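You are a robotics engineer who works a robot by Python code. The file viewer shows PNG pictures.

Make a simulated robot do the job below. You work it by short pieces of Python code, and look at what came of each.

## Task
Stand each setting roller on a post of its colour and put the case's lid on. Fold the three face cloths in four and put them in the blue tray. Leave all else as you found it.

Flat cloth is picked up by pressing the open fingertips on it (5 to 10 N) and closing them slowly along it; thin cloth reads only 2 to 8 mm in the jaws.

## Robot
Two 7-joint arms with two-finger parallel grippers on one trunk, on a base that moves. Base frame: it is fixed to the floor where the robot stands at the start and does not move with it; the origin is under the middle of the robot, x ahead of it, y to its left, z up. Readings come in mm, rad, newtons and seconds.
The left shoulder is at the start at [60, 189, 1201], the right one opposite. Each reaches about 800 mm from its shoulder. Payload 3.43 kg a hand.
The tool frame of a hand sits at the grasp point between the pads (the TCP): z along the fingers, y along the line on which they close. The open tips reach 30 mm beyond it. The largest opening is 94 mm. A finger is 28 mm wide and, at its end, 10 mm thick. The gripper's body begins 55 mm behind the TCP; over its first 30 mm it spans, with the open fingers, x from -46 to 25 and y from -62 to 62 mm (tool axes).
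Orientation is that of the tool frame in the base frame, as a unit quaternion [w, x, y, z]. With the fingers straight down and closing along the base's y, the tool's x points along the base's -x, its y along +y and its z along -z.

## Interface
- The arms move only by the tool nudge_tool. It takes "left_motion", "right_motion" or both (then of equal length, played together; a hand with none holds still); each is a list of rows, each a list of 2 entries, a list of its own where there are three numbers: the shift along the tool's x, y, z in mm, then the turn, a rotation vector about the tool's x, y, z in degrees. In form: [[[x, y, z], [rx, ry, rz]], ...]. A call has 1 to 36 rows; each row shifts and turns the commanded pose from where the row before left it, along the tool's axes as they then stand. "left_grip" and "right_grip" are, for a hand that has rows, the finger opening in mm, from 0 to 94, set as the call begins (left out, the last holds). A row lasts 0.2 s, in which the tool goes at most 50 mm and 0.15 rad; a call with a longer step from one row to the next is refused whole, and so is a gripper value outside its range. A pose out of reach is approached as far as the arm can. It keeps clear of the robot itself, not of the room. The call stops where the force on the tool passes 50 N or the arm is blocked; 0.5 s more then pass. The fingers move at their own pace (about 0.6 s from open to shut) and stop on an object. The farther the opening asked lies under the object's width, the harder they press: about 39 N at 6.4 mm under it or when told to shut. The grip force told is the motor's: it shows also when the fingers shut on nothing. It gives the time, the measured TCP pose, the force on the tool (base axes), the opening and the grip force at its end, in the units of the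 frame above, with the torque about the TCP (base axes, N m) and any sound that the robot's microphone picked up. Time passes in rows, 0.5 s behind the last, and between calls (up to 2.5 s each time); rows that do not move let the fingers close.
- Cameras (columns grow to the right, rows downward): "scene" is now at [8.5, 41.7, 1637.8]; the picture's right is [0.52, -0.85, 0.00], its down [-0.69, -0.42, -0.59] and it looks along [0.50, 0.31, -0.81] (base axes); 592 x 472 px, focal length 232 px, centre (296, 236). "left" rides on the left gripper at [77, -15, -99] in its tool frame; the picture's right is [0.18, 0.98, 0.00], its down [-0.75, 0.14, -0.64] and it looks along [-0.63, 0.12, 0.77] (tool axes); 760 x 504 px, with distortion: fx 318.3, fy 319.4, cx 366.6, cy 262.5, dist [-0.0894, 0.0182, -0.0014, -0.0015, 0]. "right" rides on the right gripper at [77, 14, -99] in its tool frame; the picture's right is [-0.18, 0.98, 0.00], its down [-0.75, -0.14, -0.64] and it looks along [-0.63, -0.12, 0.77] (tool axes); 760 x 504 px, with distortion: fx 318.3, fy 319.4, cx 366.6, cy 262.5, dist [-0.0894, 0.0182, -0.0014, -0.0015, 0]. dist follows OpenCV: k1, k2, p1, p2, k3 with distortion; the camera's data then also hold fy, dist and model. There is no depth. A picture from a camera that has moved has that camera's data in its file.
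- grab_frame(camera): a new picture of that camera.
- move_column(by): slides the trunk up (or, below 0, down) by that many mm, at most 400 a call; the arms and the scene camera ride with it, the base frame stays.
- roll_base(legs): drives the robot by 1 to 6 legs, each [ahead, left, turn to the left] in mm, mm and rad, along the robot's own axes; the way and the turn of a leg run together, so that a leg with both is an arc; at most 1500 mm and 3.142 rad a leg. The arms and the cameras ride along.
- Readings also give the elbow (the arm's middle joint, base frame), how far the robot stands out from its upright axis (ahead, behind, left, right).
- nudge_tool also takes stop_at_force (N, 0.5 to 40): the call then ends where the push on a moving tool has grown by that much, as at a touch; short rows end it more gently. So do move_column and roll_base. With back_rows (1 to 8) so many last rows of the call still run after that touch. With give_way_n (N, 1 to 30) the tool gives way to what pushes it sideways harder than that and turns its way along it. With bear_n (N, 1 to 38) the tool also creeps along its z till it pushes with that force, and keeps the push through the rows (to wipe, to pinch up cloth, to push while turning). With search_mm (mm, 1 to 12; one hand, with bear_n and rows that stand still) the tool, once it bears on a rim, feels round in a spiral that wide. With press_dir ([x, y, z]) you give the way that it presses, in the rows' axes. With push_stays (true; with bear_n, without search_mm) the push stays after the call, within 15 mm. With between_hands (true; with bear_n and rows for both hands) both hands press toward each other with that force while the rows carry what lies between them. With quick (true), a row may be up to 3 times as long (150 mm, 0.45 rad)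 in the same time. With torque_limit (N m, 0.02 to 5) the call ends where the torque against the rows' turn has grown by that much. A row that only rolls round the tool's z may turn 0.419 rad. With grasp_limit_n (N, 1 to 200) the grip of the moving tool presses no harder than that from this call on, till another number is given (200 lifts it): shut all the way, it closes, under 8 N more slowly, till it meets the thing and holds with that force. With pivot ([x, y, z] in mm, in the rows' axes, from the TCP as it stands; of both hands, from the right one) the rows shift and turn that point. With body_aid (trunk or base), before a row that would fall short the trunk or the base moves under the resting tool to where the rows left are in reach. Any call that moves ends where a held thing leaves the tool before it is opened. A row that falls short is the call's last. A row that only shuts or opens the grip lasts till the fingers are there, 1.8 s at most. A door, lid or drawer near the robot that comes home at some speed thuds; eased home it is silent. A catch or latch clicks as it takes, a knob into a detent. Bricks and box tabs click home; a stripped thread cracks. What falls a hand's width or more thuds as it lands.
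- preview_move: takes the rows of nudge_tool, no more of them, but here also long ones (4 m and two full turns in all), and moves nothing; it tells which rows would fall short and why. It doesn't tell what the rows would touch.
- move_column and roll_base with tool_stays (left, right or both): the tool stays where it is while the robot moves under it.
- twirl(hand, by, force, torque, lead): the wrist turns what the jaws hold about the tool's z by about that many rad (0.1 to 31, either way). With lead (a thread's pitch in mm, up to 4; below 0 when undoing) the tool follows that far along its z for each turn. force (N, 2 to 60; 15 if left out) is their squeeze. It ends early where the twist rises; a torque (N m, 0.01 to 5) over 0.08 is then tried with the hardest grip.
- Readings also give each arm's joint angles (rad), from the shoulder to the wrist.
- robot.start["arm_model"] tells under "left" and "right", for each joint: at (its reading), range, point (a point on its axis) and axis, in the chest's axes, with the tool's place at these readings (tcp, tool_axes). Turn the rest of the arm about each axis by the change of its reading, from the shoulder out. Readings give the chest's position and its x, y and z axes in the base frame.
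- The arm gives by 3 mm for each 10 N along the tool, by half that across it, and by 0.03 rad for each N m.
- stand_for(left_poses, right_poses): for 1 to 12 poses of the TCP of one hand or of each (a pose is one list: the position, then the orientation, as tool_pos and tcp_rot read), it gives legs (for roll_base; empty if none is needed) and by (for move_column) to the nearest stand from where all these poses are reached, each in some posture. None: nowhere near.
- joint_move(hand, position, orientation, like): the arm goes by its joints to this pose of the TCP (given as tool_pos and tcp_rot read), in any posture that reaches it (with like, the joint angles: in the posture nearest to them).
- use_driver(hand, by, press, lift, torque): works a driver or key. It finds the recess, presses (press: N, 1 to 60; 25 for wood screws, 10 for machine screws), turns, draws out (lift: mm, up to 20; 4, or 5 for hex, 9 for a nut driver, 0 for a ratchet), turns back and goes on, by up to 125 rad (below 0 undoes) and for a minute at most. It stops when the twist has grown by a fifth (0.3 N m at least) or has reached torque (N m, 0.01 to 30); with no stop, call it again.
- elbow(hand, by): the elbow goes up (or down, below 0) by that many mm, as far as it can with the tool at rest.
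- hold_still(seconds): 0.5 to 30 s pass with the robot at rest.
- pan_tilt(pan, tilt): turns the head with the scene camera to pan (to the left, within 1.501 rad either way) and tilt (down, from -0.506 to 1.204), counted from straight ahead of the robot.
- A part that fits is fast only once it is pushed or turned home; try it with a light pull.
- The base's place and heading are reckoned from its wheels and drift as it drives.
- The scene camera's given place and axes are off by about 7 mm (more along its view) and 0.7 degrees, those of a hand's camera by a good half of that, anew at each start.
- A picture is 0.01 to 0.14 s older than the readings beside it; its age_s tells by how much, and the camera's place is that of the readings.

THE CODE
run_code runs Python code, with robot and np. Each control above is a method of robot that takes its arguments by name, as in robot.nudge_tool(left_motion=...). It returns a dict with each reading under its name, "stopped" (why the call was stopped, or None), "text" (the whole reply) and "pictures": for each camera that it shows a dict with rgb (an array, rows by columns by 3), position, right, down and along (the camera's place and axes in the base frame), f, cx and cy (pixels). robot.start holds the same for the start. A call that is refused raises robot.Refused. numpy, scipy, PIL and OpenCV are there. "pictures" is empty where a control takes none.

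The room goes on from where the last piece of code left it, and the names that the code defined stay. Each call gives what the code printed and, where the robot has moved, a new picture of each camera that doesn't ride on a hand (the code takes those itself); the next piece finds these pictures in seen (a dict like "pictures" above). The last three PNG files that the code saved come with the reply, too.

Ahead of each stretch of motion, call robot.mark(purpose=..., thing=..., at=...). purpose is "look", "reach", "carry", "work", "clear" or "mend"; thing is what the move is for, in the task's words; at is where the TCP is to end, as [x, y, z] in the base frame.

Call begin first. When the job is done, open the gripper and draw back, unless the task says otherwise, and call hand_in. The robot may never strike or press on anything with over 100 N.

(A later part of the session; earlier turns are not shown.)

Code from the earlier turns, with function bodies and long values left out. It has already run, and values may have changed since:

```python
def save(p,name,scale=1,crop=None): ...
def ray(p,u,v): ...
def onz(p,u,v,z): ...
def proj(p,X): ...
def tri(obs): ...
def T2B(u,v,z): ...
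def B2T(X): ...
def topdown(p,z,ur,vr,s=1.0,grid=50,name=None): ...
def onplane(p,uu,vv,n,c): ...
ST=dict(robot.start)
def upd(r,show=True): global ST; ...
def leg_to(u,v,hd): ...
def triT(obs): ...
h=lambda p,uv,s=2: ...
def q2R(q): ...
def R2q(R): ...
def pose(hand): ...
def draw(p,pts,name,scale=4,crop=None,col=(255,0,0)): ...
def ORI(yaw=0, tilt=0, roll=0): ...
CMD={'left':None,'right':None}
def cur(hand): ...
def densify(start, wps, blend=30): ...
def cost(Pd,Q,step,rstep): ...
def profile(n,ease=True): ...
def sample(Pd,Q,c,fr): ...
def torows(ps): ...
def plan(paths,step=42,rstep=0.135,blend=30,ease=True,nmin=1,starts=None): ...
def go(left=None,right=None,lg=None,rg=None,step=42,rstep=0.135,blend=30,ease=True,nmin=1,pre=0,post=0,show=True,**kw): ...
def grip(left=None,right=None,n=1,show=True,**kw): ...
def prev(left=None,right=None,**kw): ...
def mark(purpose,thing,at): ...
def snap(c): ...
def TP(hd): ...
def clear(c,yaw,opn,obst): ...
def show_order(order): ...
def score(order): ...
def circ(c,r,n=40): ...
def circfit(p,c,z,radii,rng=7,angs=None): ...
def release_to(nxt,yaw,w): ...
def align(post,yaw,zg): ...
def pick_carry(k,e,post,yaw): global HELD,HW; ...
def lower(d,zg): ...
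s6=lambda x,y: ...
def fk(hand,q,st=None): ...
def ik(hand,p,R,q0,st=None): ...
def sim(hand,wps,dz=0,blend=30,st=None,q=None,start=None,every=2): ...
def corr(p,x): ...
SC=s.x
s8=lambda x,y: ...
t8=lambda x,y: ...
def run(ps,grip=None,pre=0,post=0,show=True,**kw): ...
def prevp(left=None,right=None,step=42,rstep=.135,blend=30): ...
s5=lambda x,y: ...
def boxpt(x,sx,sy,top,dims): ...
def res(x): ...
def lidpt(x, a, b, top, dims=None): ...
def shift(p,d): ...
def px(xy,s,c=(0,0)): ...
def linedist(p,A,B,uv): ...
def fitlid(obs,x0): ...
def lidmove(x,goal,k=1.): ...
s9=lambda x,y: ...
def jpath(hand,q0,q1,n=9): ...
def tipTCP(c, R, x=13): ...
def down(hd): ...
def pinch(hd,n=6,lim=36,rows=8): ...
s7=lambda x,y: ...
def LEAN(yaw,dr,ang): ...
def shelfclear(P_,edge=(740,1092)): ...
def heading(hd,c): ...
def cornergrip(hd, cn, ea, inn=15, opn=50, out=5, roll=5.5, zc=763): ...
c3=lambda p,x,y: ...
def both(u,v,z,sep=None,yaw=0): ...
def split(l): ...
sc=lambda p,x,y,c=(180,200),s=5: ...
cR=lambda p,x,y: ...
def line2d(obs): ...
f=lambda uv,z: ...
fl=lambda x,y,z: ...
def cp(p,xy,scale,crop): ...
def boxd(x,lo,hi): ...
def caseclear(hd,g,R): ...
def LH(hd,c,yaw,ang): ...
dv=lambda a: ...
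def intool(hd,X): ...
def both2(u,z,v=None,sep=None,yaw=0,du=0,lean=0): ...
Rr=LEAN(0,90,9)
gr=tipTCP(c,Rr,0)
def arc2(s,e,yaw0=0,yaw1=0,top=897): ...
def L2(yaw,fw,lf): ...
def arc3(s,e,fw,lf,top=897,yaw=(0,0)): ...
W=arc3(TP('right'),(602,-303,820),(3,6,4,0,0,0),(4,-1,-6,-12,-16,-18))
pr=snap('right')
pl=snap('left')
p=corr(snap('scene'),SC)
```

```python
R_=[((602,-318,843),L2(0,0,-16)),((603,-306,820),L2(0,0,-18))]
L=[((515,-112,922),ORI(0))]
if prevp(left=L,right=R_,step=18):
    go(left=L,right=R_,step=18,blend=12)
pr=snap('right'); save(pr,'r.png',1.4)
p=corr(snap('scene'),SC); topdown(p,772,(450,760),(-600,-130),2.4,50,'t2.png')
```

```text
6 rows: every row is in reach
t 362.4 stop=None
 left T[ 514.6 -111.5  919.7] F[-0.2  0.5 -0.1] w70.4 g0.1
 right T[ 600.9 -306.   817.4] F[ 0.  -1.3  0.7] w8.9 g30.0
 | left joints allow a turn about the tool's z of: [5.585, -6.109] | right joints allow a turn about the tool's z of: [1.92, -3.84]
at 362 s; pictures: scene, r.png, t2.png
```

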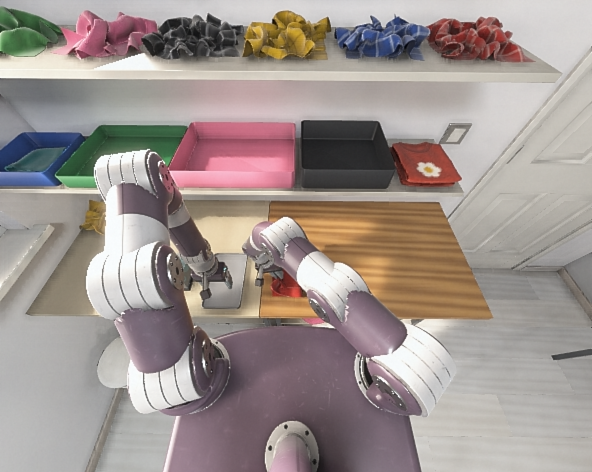

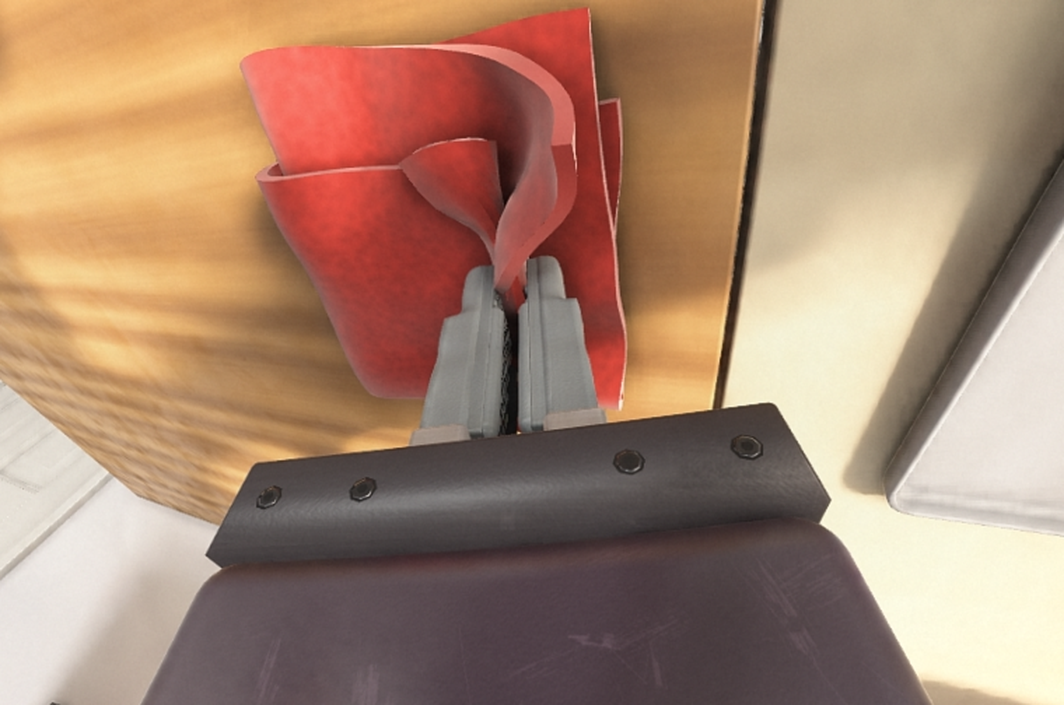

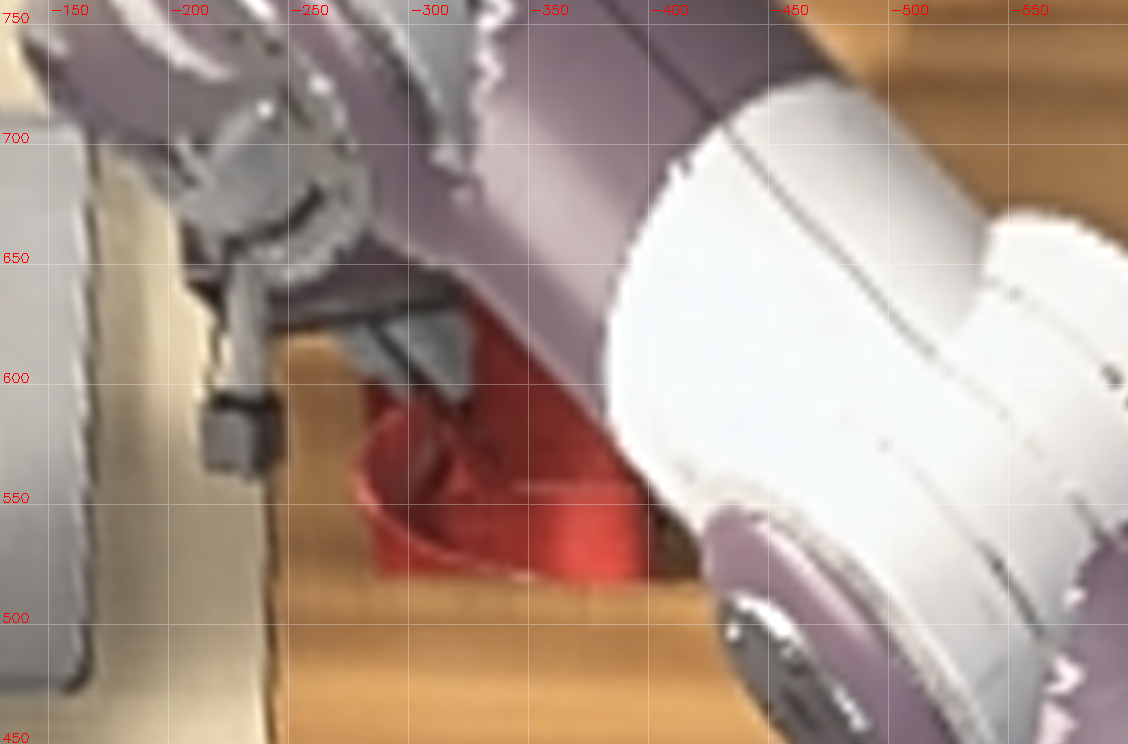

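```python
topdown(pr,775,(490,700),(-450,-240),4.5,20,'t.png')
save(pr,'r.png',3.5,(150,0,470,310))
pl=snap('left'); save(pl,'l.png',3,(0,0,330,330))
```

```text
at 362 s; pictures: t.png, r.png, l.png
```

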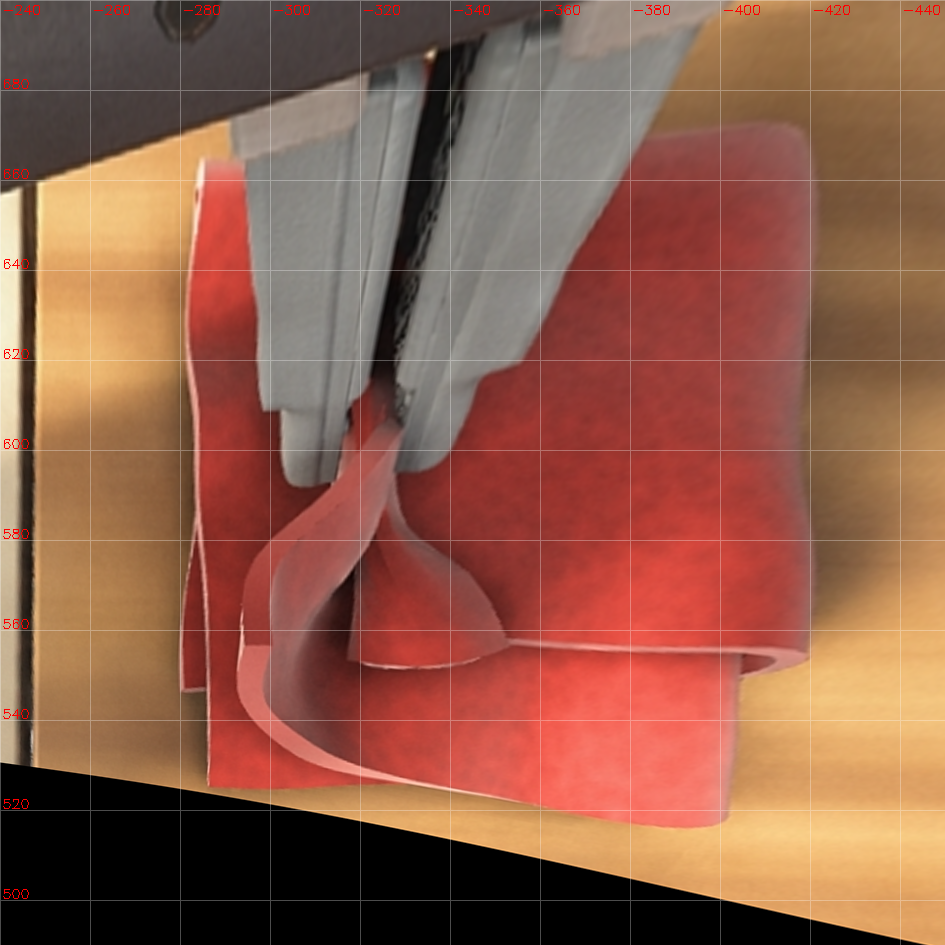

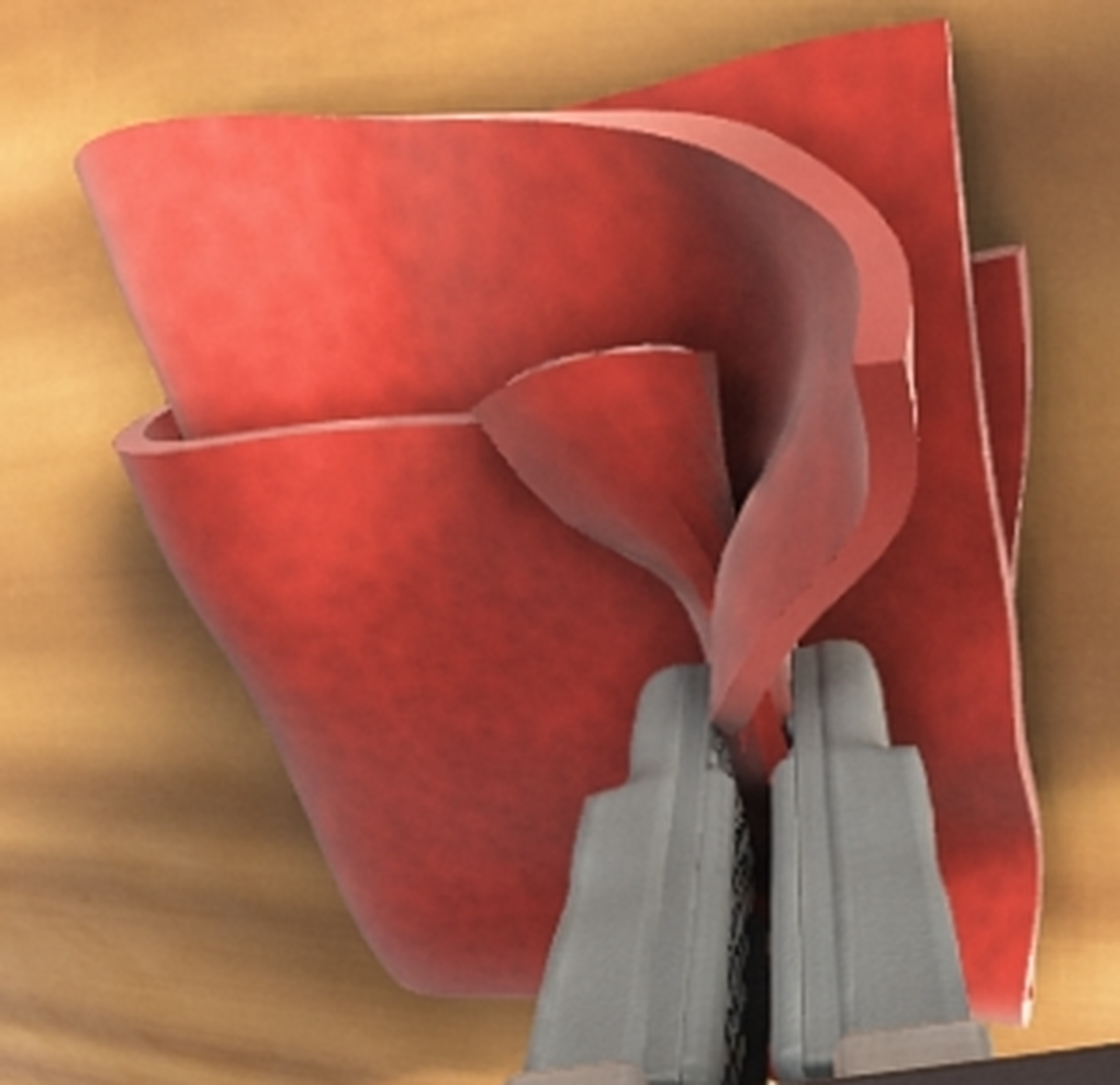

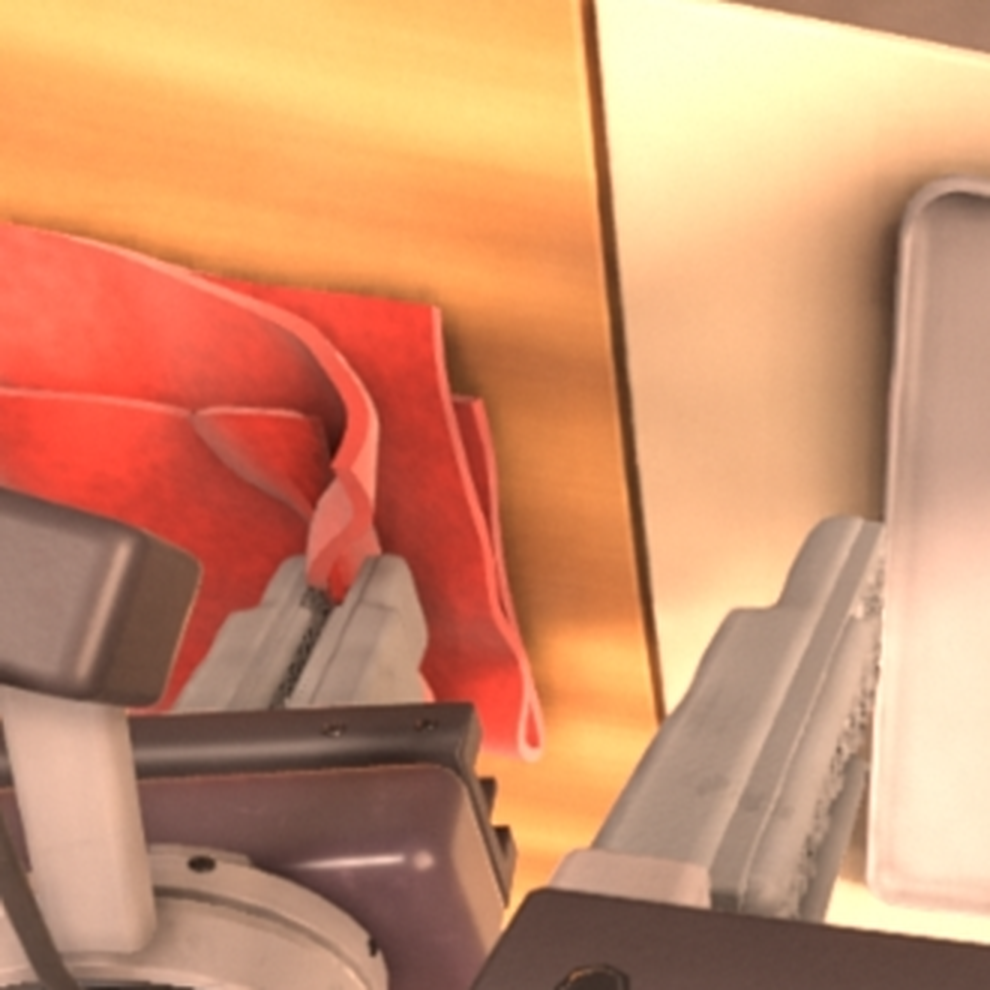

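```python
R_=[((601,-345,862),L2(0,0,-13)),((600,-392,892),L2(0,2,-8)),((600,-360,872),L2(0,0,-12)),((600,-334,842),L2(0,0,-16)),((600,-323,819),L2(0,0,-18))]
if prevp(right=R_,step=20,blend=8):
    mark('work','red face cloth',R_[-1][0])
    go(right=R_,step=20,blend=8)
pr=snap('right'); save(pr,'r.png',3.5,(150,0,470,310))
topdown(pr,775,(490,700),(-450,-240),4.5,20,'t.png')
```

```text
12 rows: every row is in reach
t 365.2 stop=None
 left T[ 514.5 -111.4  919.7] F[0.  0.8 0. ] w70.4 g0.1
 right T[ 597.9 -322.9  816.6] F[ 0.  -1.1  1.5] w8.6 g29.1
 | right joints allow a turn about the tool's z of: [1.92, -4.014]
at 365 s; pictures: scene, r.png, t.png
```

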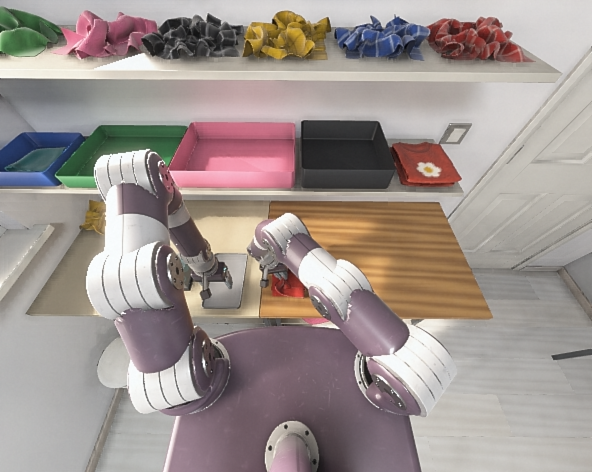

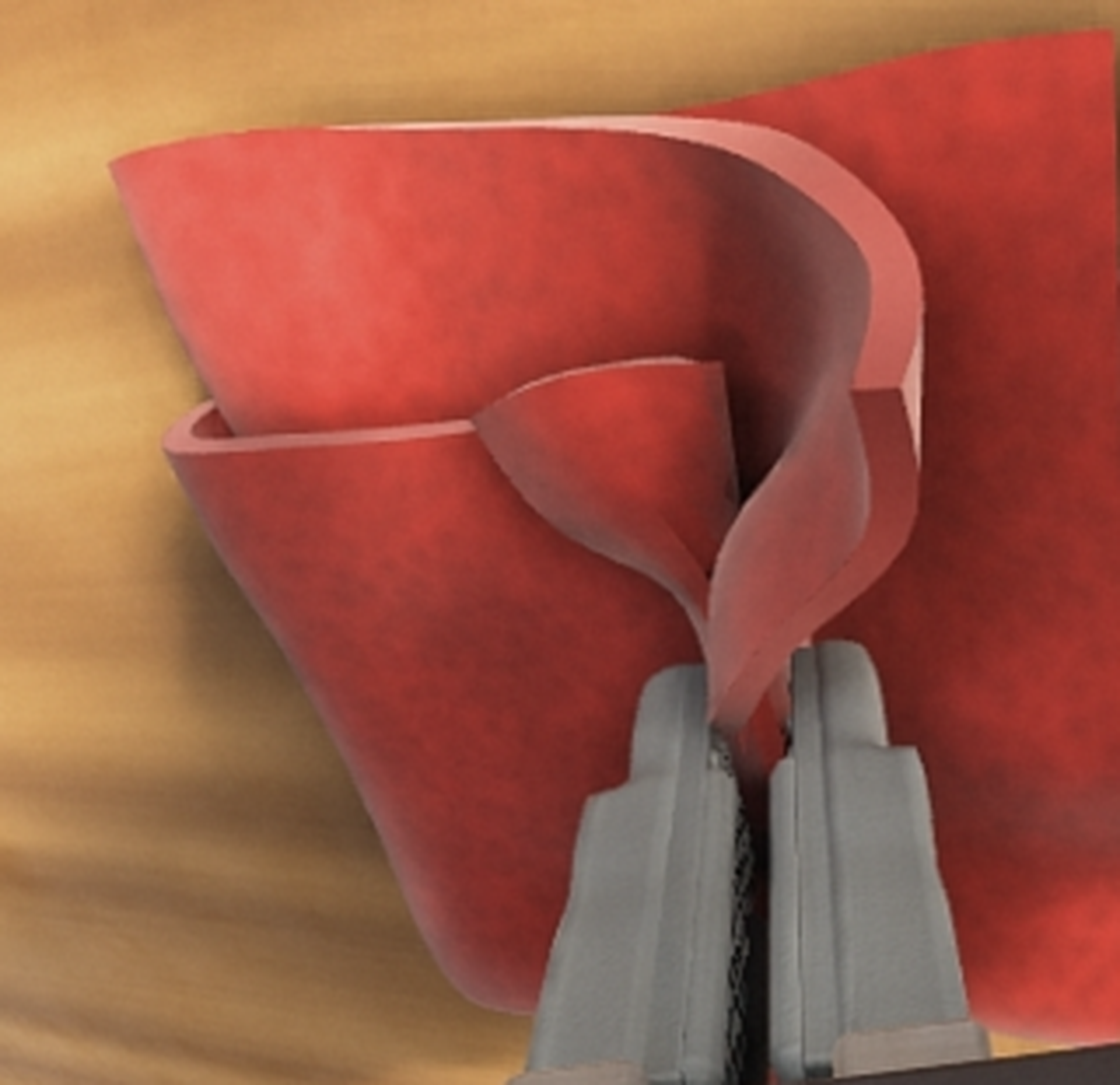

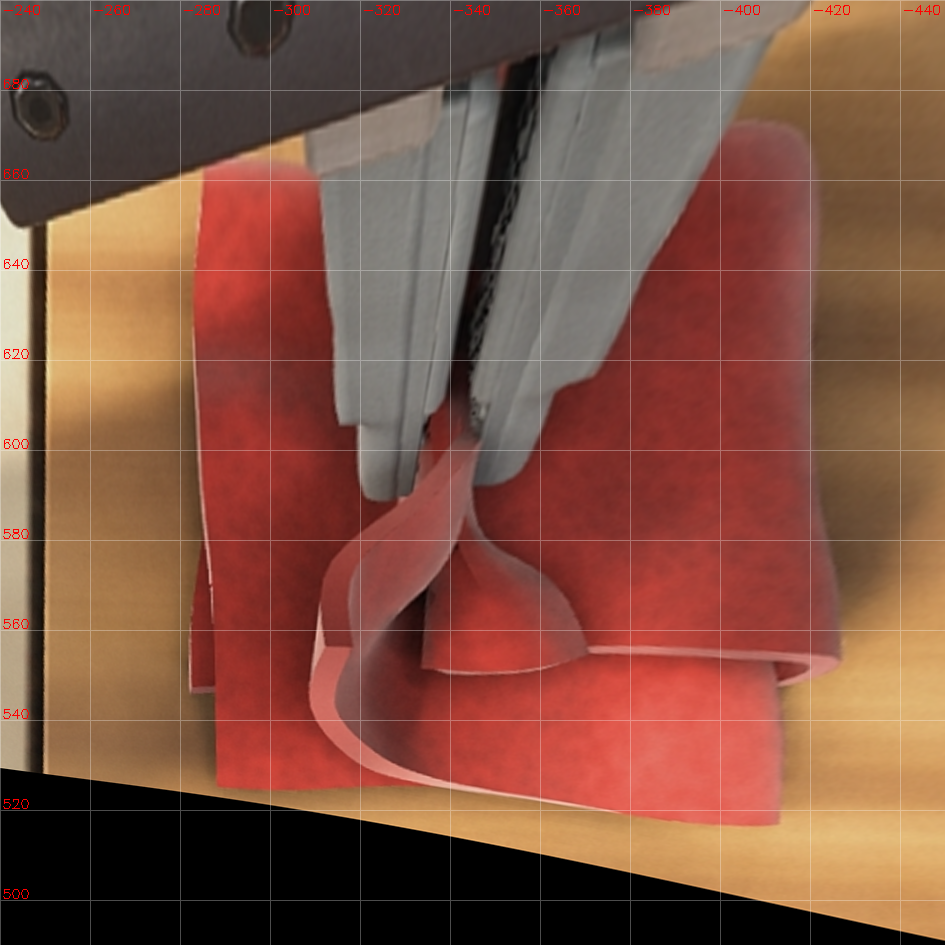

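```python
R_=[((600,-304,816),L2(0,0,-15)),((600,-278,820),L2(0,0,-10)),((598,-266,866),L2(0,0,-6)),((565,-400,915),L2(10,0,0)),((530,-530,905),ORI(20))]
if prevp(right=R_,step=30,blend=14):
    mark('clear','red face cloth',R_[-1][0])
    go(right=R_,rg=48,pre=1,step=30,blend=14)
print(ST['right_joint angles'])
p=corr(snap('scene'),SC); topdown(p,775,(480,720),(-480,-220),4,20,'t2.png')
pl=snap('left'); save(pl,'l.png',3,(0,0,330,330))
pr=snap('right'); save(pr,'r.png',1.5)
```

```text
14 rows: every row is in reach
t 369.0 stop=None
 left T[ 514.5 -111.9  919.6] F[0.  0.5 0.2] w70.4 g0.1
 right T[ 528.3 -530.   903.4] F[-0.1 -0.1 -0.1] w47.6 g0.1
 | right joints allow a turn about the tool's z of: [3.142, -5.585]
[-0.117, 0.682, 0.494, 1.953, -0.307, 0.01, 0.072]
at 369 s; pictures: scene, t2.png, l.png, r.png
```

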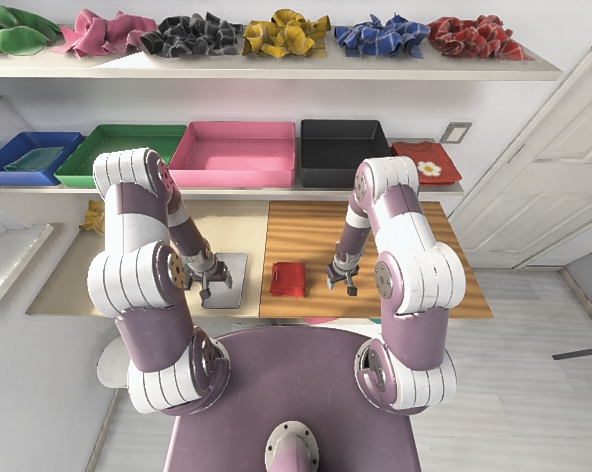

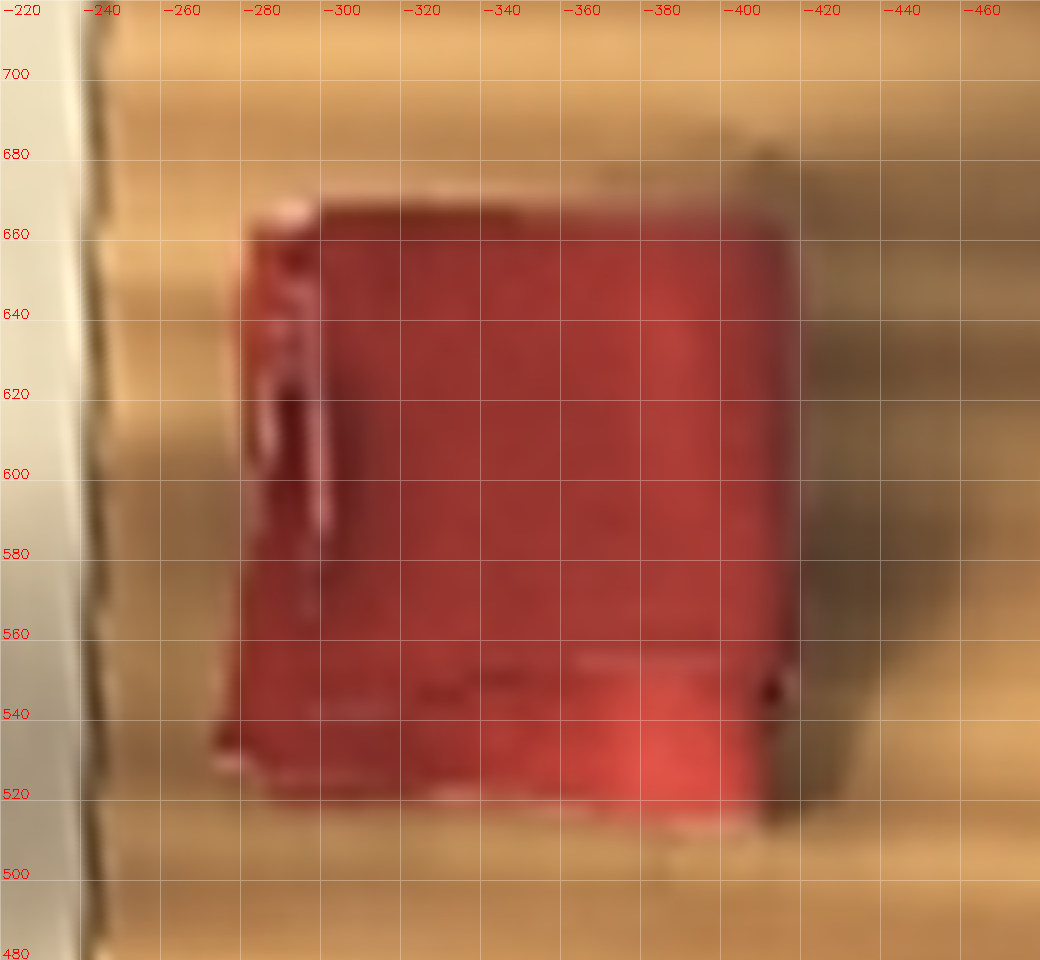

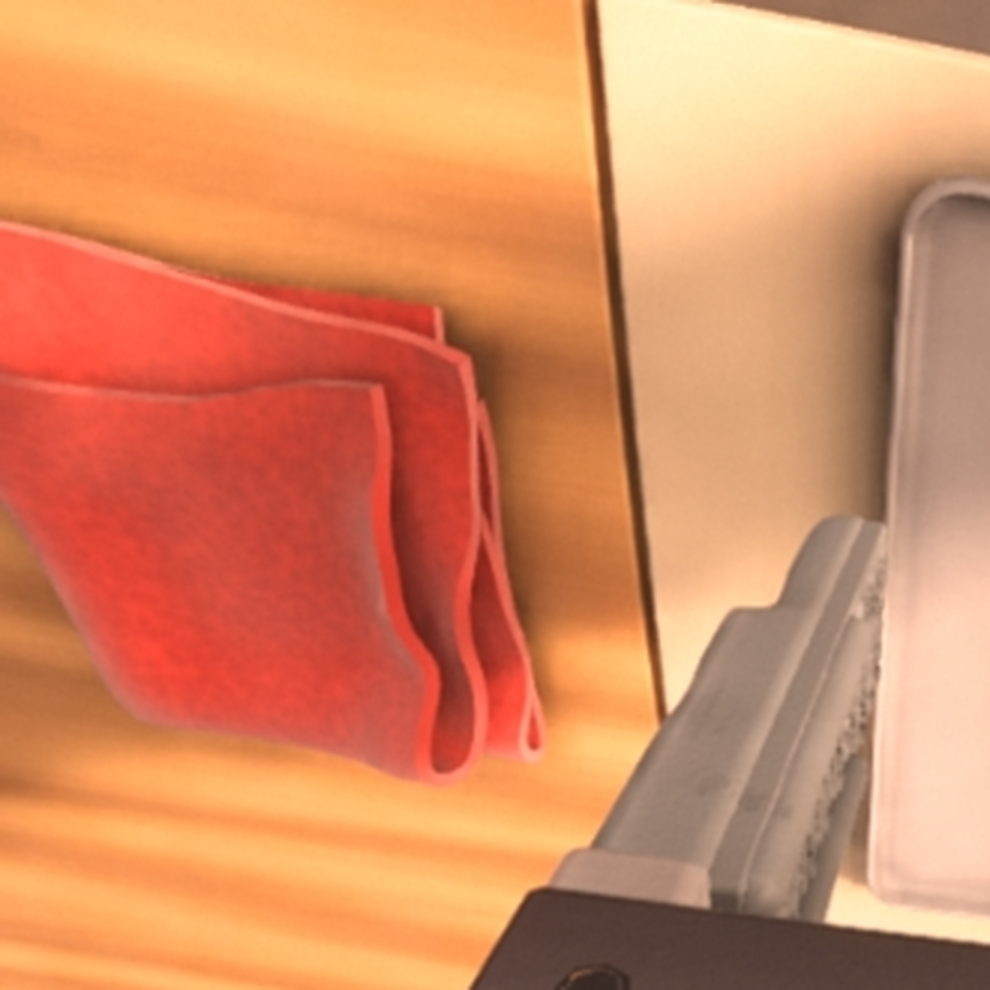

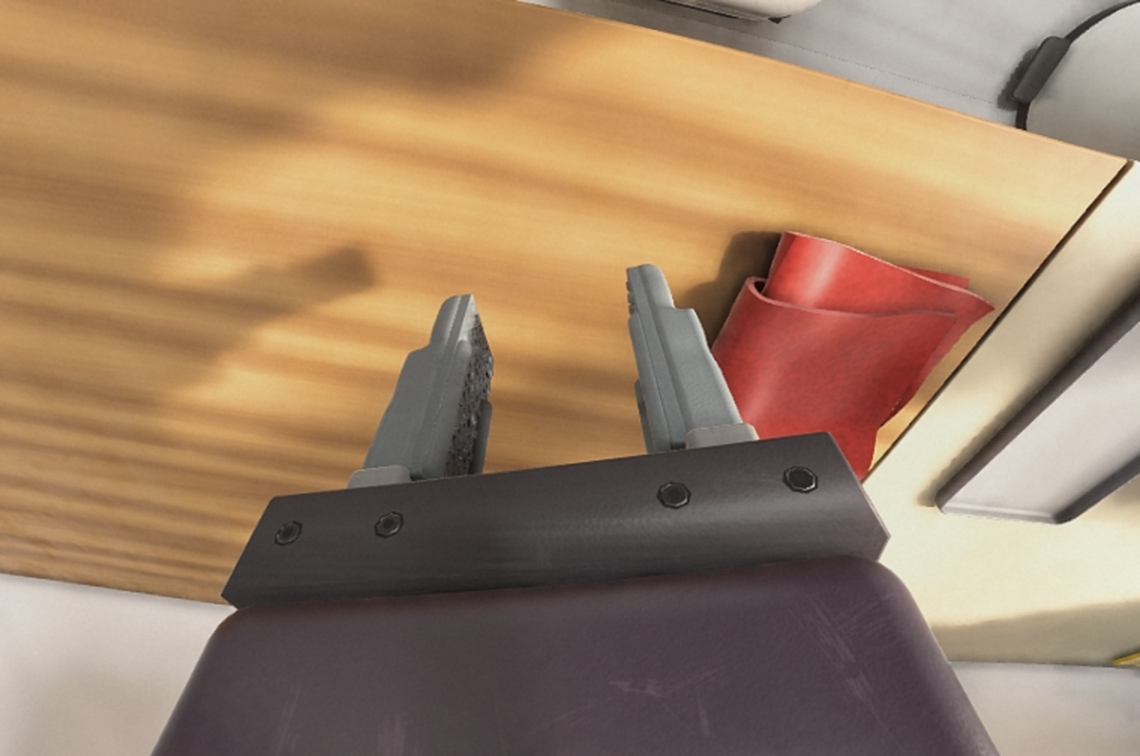

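```python
c=(598,-304,767.5); Rl=LEAN(0,-90,12.5); gl=tipTCP(c,Rl,0); print(gl)
c2=(598,-312.5,767); Rl2=LEAN(0,-90,20); gl2=tipTCP(c2,Rl2,0)
L=[(tuple(gl+[-8,25,70]),LEAN(0,-90,10)),(tuple(gl+[0,0,22]),Rl)]
print(ST['left_joint angles'])
Lall=L+[(tuple(gl),Rl),(tuple(gl2),Rl2),((598,-320,866),LEAN(0,-90,14))]
sim('left',Lall,every=2,blend=10)
if prevp(left=Lall,blend=10):
    mark('reach','red face cloth',tuple(gl))
    go(left=L,blend=15)
    print(ST['left_joint angles'])
    pl=snap('left'); save(pl,'l.png',1.4); topdown(pl,764,(500,700),(-440,-230),4.5,20,'t.png')
```

```text
[ 598.  -297.5  796.8]
[0.262, 0.689, 0.375, 2.087, -0.162, -0.009, -0.094]
[ 515. -112.  922.] err 0 q [ 26  69  37 209 -16   0  -9] elb [ 482.1 -120.7 1397.6] wr [ 515.1 -112.  1127. ] shelf 177
[ 538.7 -162.7  904.6] err 1 q [ 12 104 -15 229 -97  -7  86] elb [ 514.3 -154.4 1380.7] wr [ 537.8 -151.7 1109. ] shelf 145
[ 569.2 -228.1  882.1] err 0 q [  -4  116  -21  217 -168  -13  174] elb [ 528.2 -200.2 1355.1] wr [ 569.  -202.2 1085.4] shelf 118
[ 593.7 -284.   844.7] err 0 q [ -16  130  -22  199 -179  -20  196] elb [ 539.4 -235.4 1312.9] wr [ 593.7 -244.4 1045.8] shelf 96
[ 598.  -301.3  795.8] err 0 q [ -14  147  -22  184 -159  -30  174] elb [ 549.9 -232.6 1259.7] wr [ 598.1 -239.7  991.4] shelf 86
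[ 598.  -316.3  851.3] err 0 q [ -20  130  -23  196 -175  -26  197] elb [ 536.3 -249.3 1314.4] wr [ 598.  -262.4 1049.1] shelf 97
[ 598. -320.  866.] err 0 q [ -22  126  -24  199 -186  -25  210] elb [ 530.6 -254.6 1328.7] wr [ 598.  -270.4 1064.9] shelf 96
11 rows: every row is in reach
t 371.5 stop=None
 left T[ 597.6 -297.   816.8] F[0.2 0.6 0.1] w70.4 g0.2
 right T[ 528.7 -530.3  903.5] F[-0.2 -0.1 -0.2] w47.6 g0.1
 | left joints allow a turn about the tool's z of: [4.887, -1.047]
[-0.18, 1.379, -0.201, 1.892, -1.712, -0.213, 1.904]
at 371 s; pictures: scene, l.png, t.png
```

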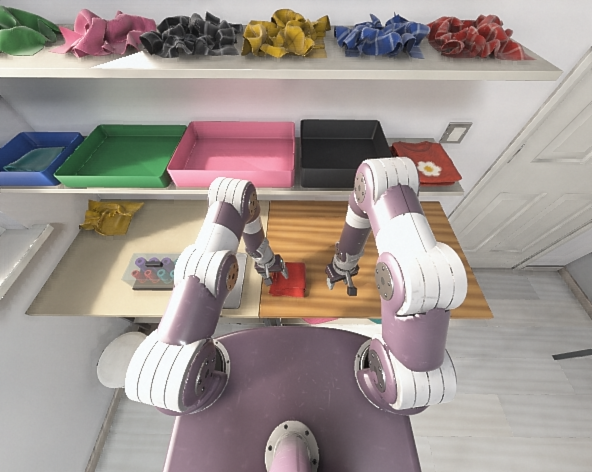

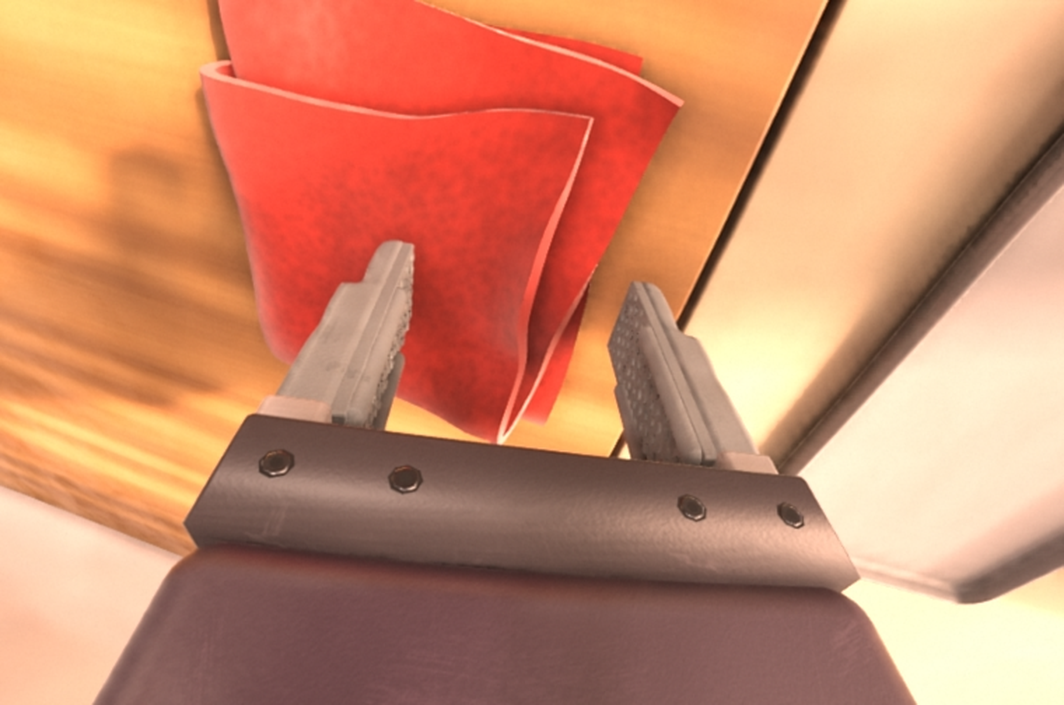

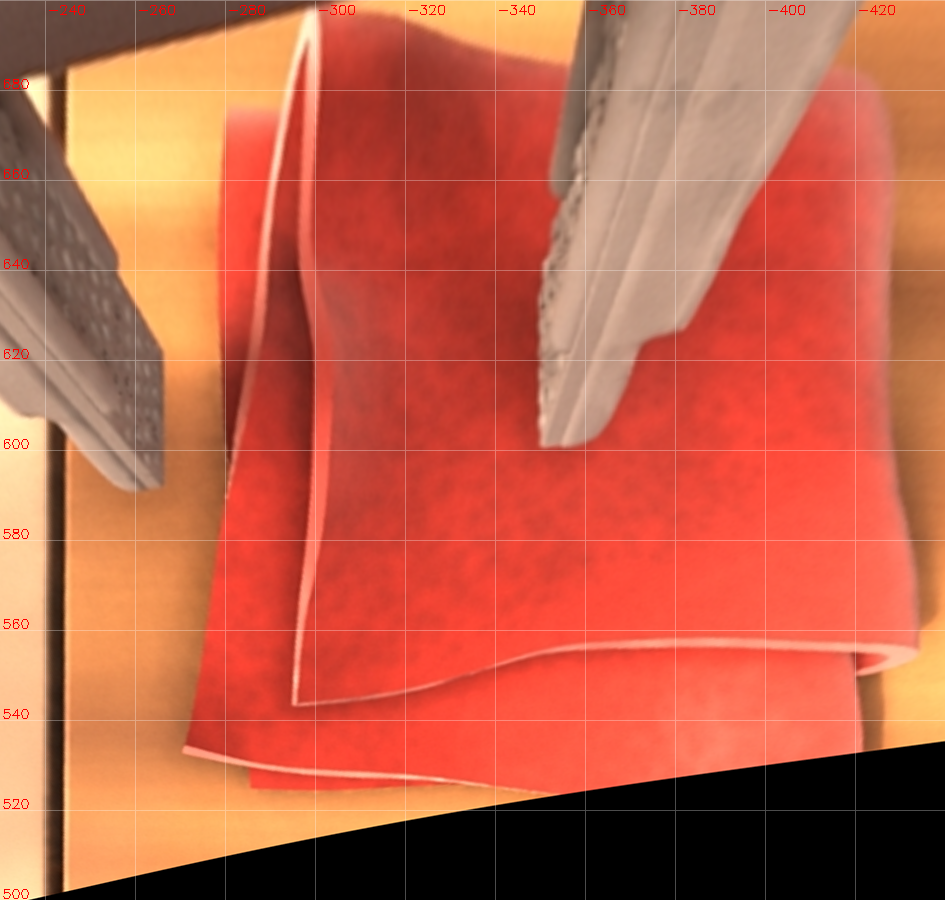

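```python
gl=gl+[3,-1,0];gl2=gl2+[3,-1,0]
go(left=[(tuple(gl+[0,0,-5]),Rl)],step=4,stop_at_force=4,ease=False)
CMD['left']=None
z0=TP('left')[2]; tgt=np.array([gl2[0],gl2[1],z0+(gl2[2]-gl[2])])
go(left=[(tuple(tgt),Rl2)],lg=40,nmin=5,ease=False,bear_n=6,press_dir=down('left')); CMD['left']=None
pl=snap('left'); save(pl,'l0.png',1.4)
r=pinch('left',n=5,lim=200)
pl=snap('left'); save(pl,'l.png',1.4)
```

```text
t 373.3 stop=stopped in row 7 (left hand): the force on the tool changed by as much as was asked; the commanded pose now lies on the row's line, as far along as the tool got
 left T[ 599.1 -297.   798.4] F[-0.6  0.6  0.8] w70.6 g0.1
 right T[ 528.8 -530.2  903.4] F[-0.1  0.  -0.2] w47.6 g0.0
 | left joints allow a turn about the tool's z of: [5.934, -1.047] | stopped in row 7 (left hand): the force on the tool changed by as much as was asked; the commanded pose now lies on the row's line, as far along as the tool got
t 375.0 stop=None
 left T[ 600.5 -302.1  797.1] F[-2.   4.2  8. ] w38.5 g0.9
 right T[ 528.5 -529.9  903.5] F[-0.2 -0.1  0. ] w47.6 g0.0
 | left joints allow a turn about the tool's z of: [5.76, -1.222]
t 377.7 stop=None
 left T[ 601.3 -304.3  798.6] F[ 1.3 -0.3  5.4] w11.9 g37.0
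 right T[ 528.6 -530.4  903.5] F[-0.2  0.   0.1] w47.6 g0.0
 | left joints allow a turn about the tool's z of: [5.76, -1.222]
at 378 s; pictures: scene, l0.png, l.png
```

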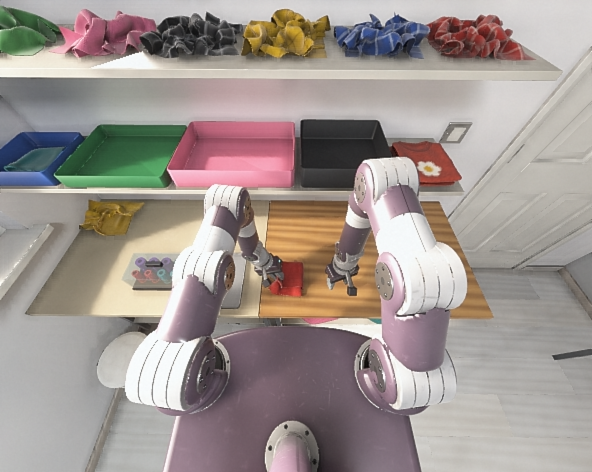

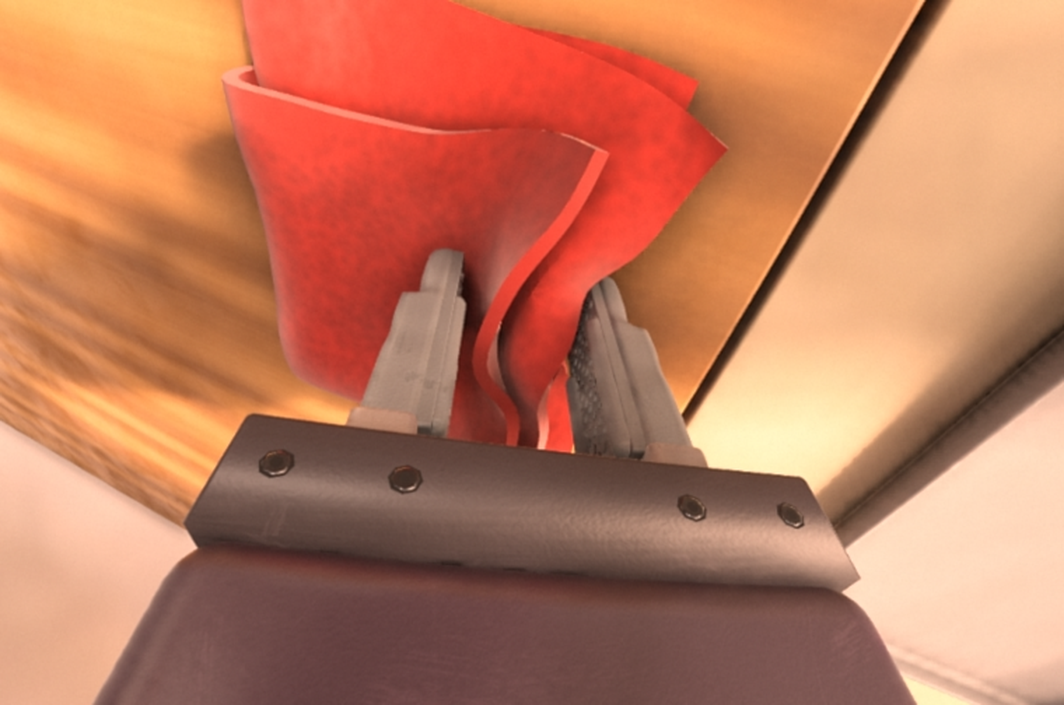

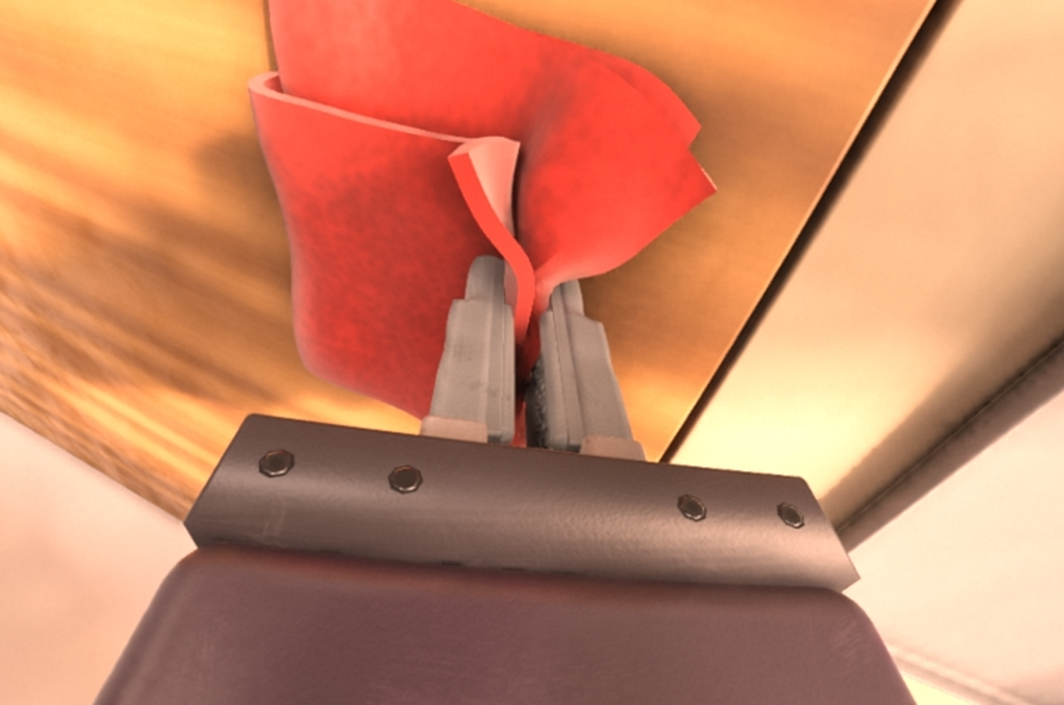

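```python
L=[((601,-325,868),L2(0,2,-13))]
if prevp(left=L):
    mark('carry','red face cloth',L[-1][0])
    go(left=L,step=20)
print(ST['left_joint angles'])
pl=snap('left'); save(pl,'l.png',1.4)
pr=snap('right'); save(pr,'r.png',2.5,(400,50,760,400))
p=corr(snap('scene'),SC); topdown(p,765,(480,720),(-480,-220),4,20,'t2.png')
```

```text
2 rows: every row is in reach
t 379.1 stop=None
 left T[ 600.7 -324.7  867.2] F[ 0.   0.6 -0.4] w11.3 g34.7
 right T[ 528.7 -530.3  903.5] F[-0.2 -0.1 -0.1] w47.6 g0.1
 | left joints allow a turn about the tool's z of: [5.934, -1.047]
[-0.248, 1.223, -0.188, 1.984, -1.703, -0.215, 1.967]
at 379 s; pictures: scene, l.png, r.png, t2.png
```

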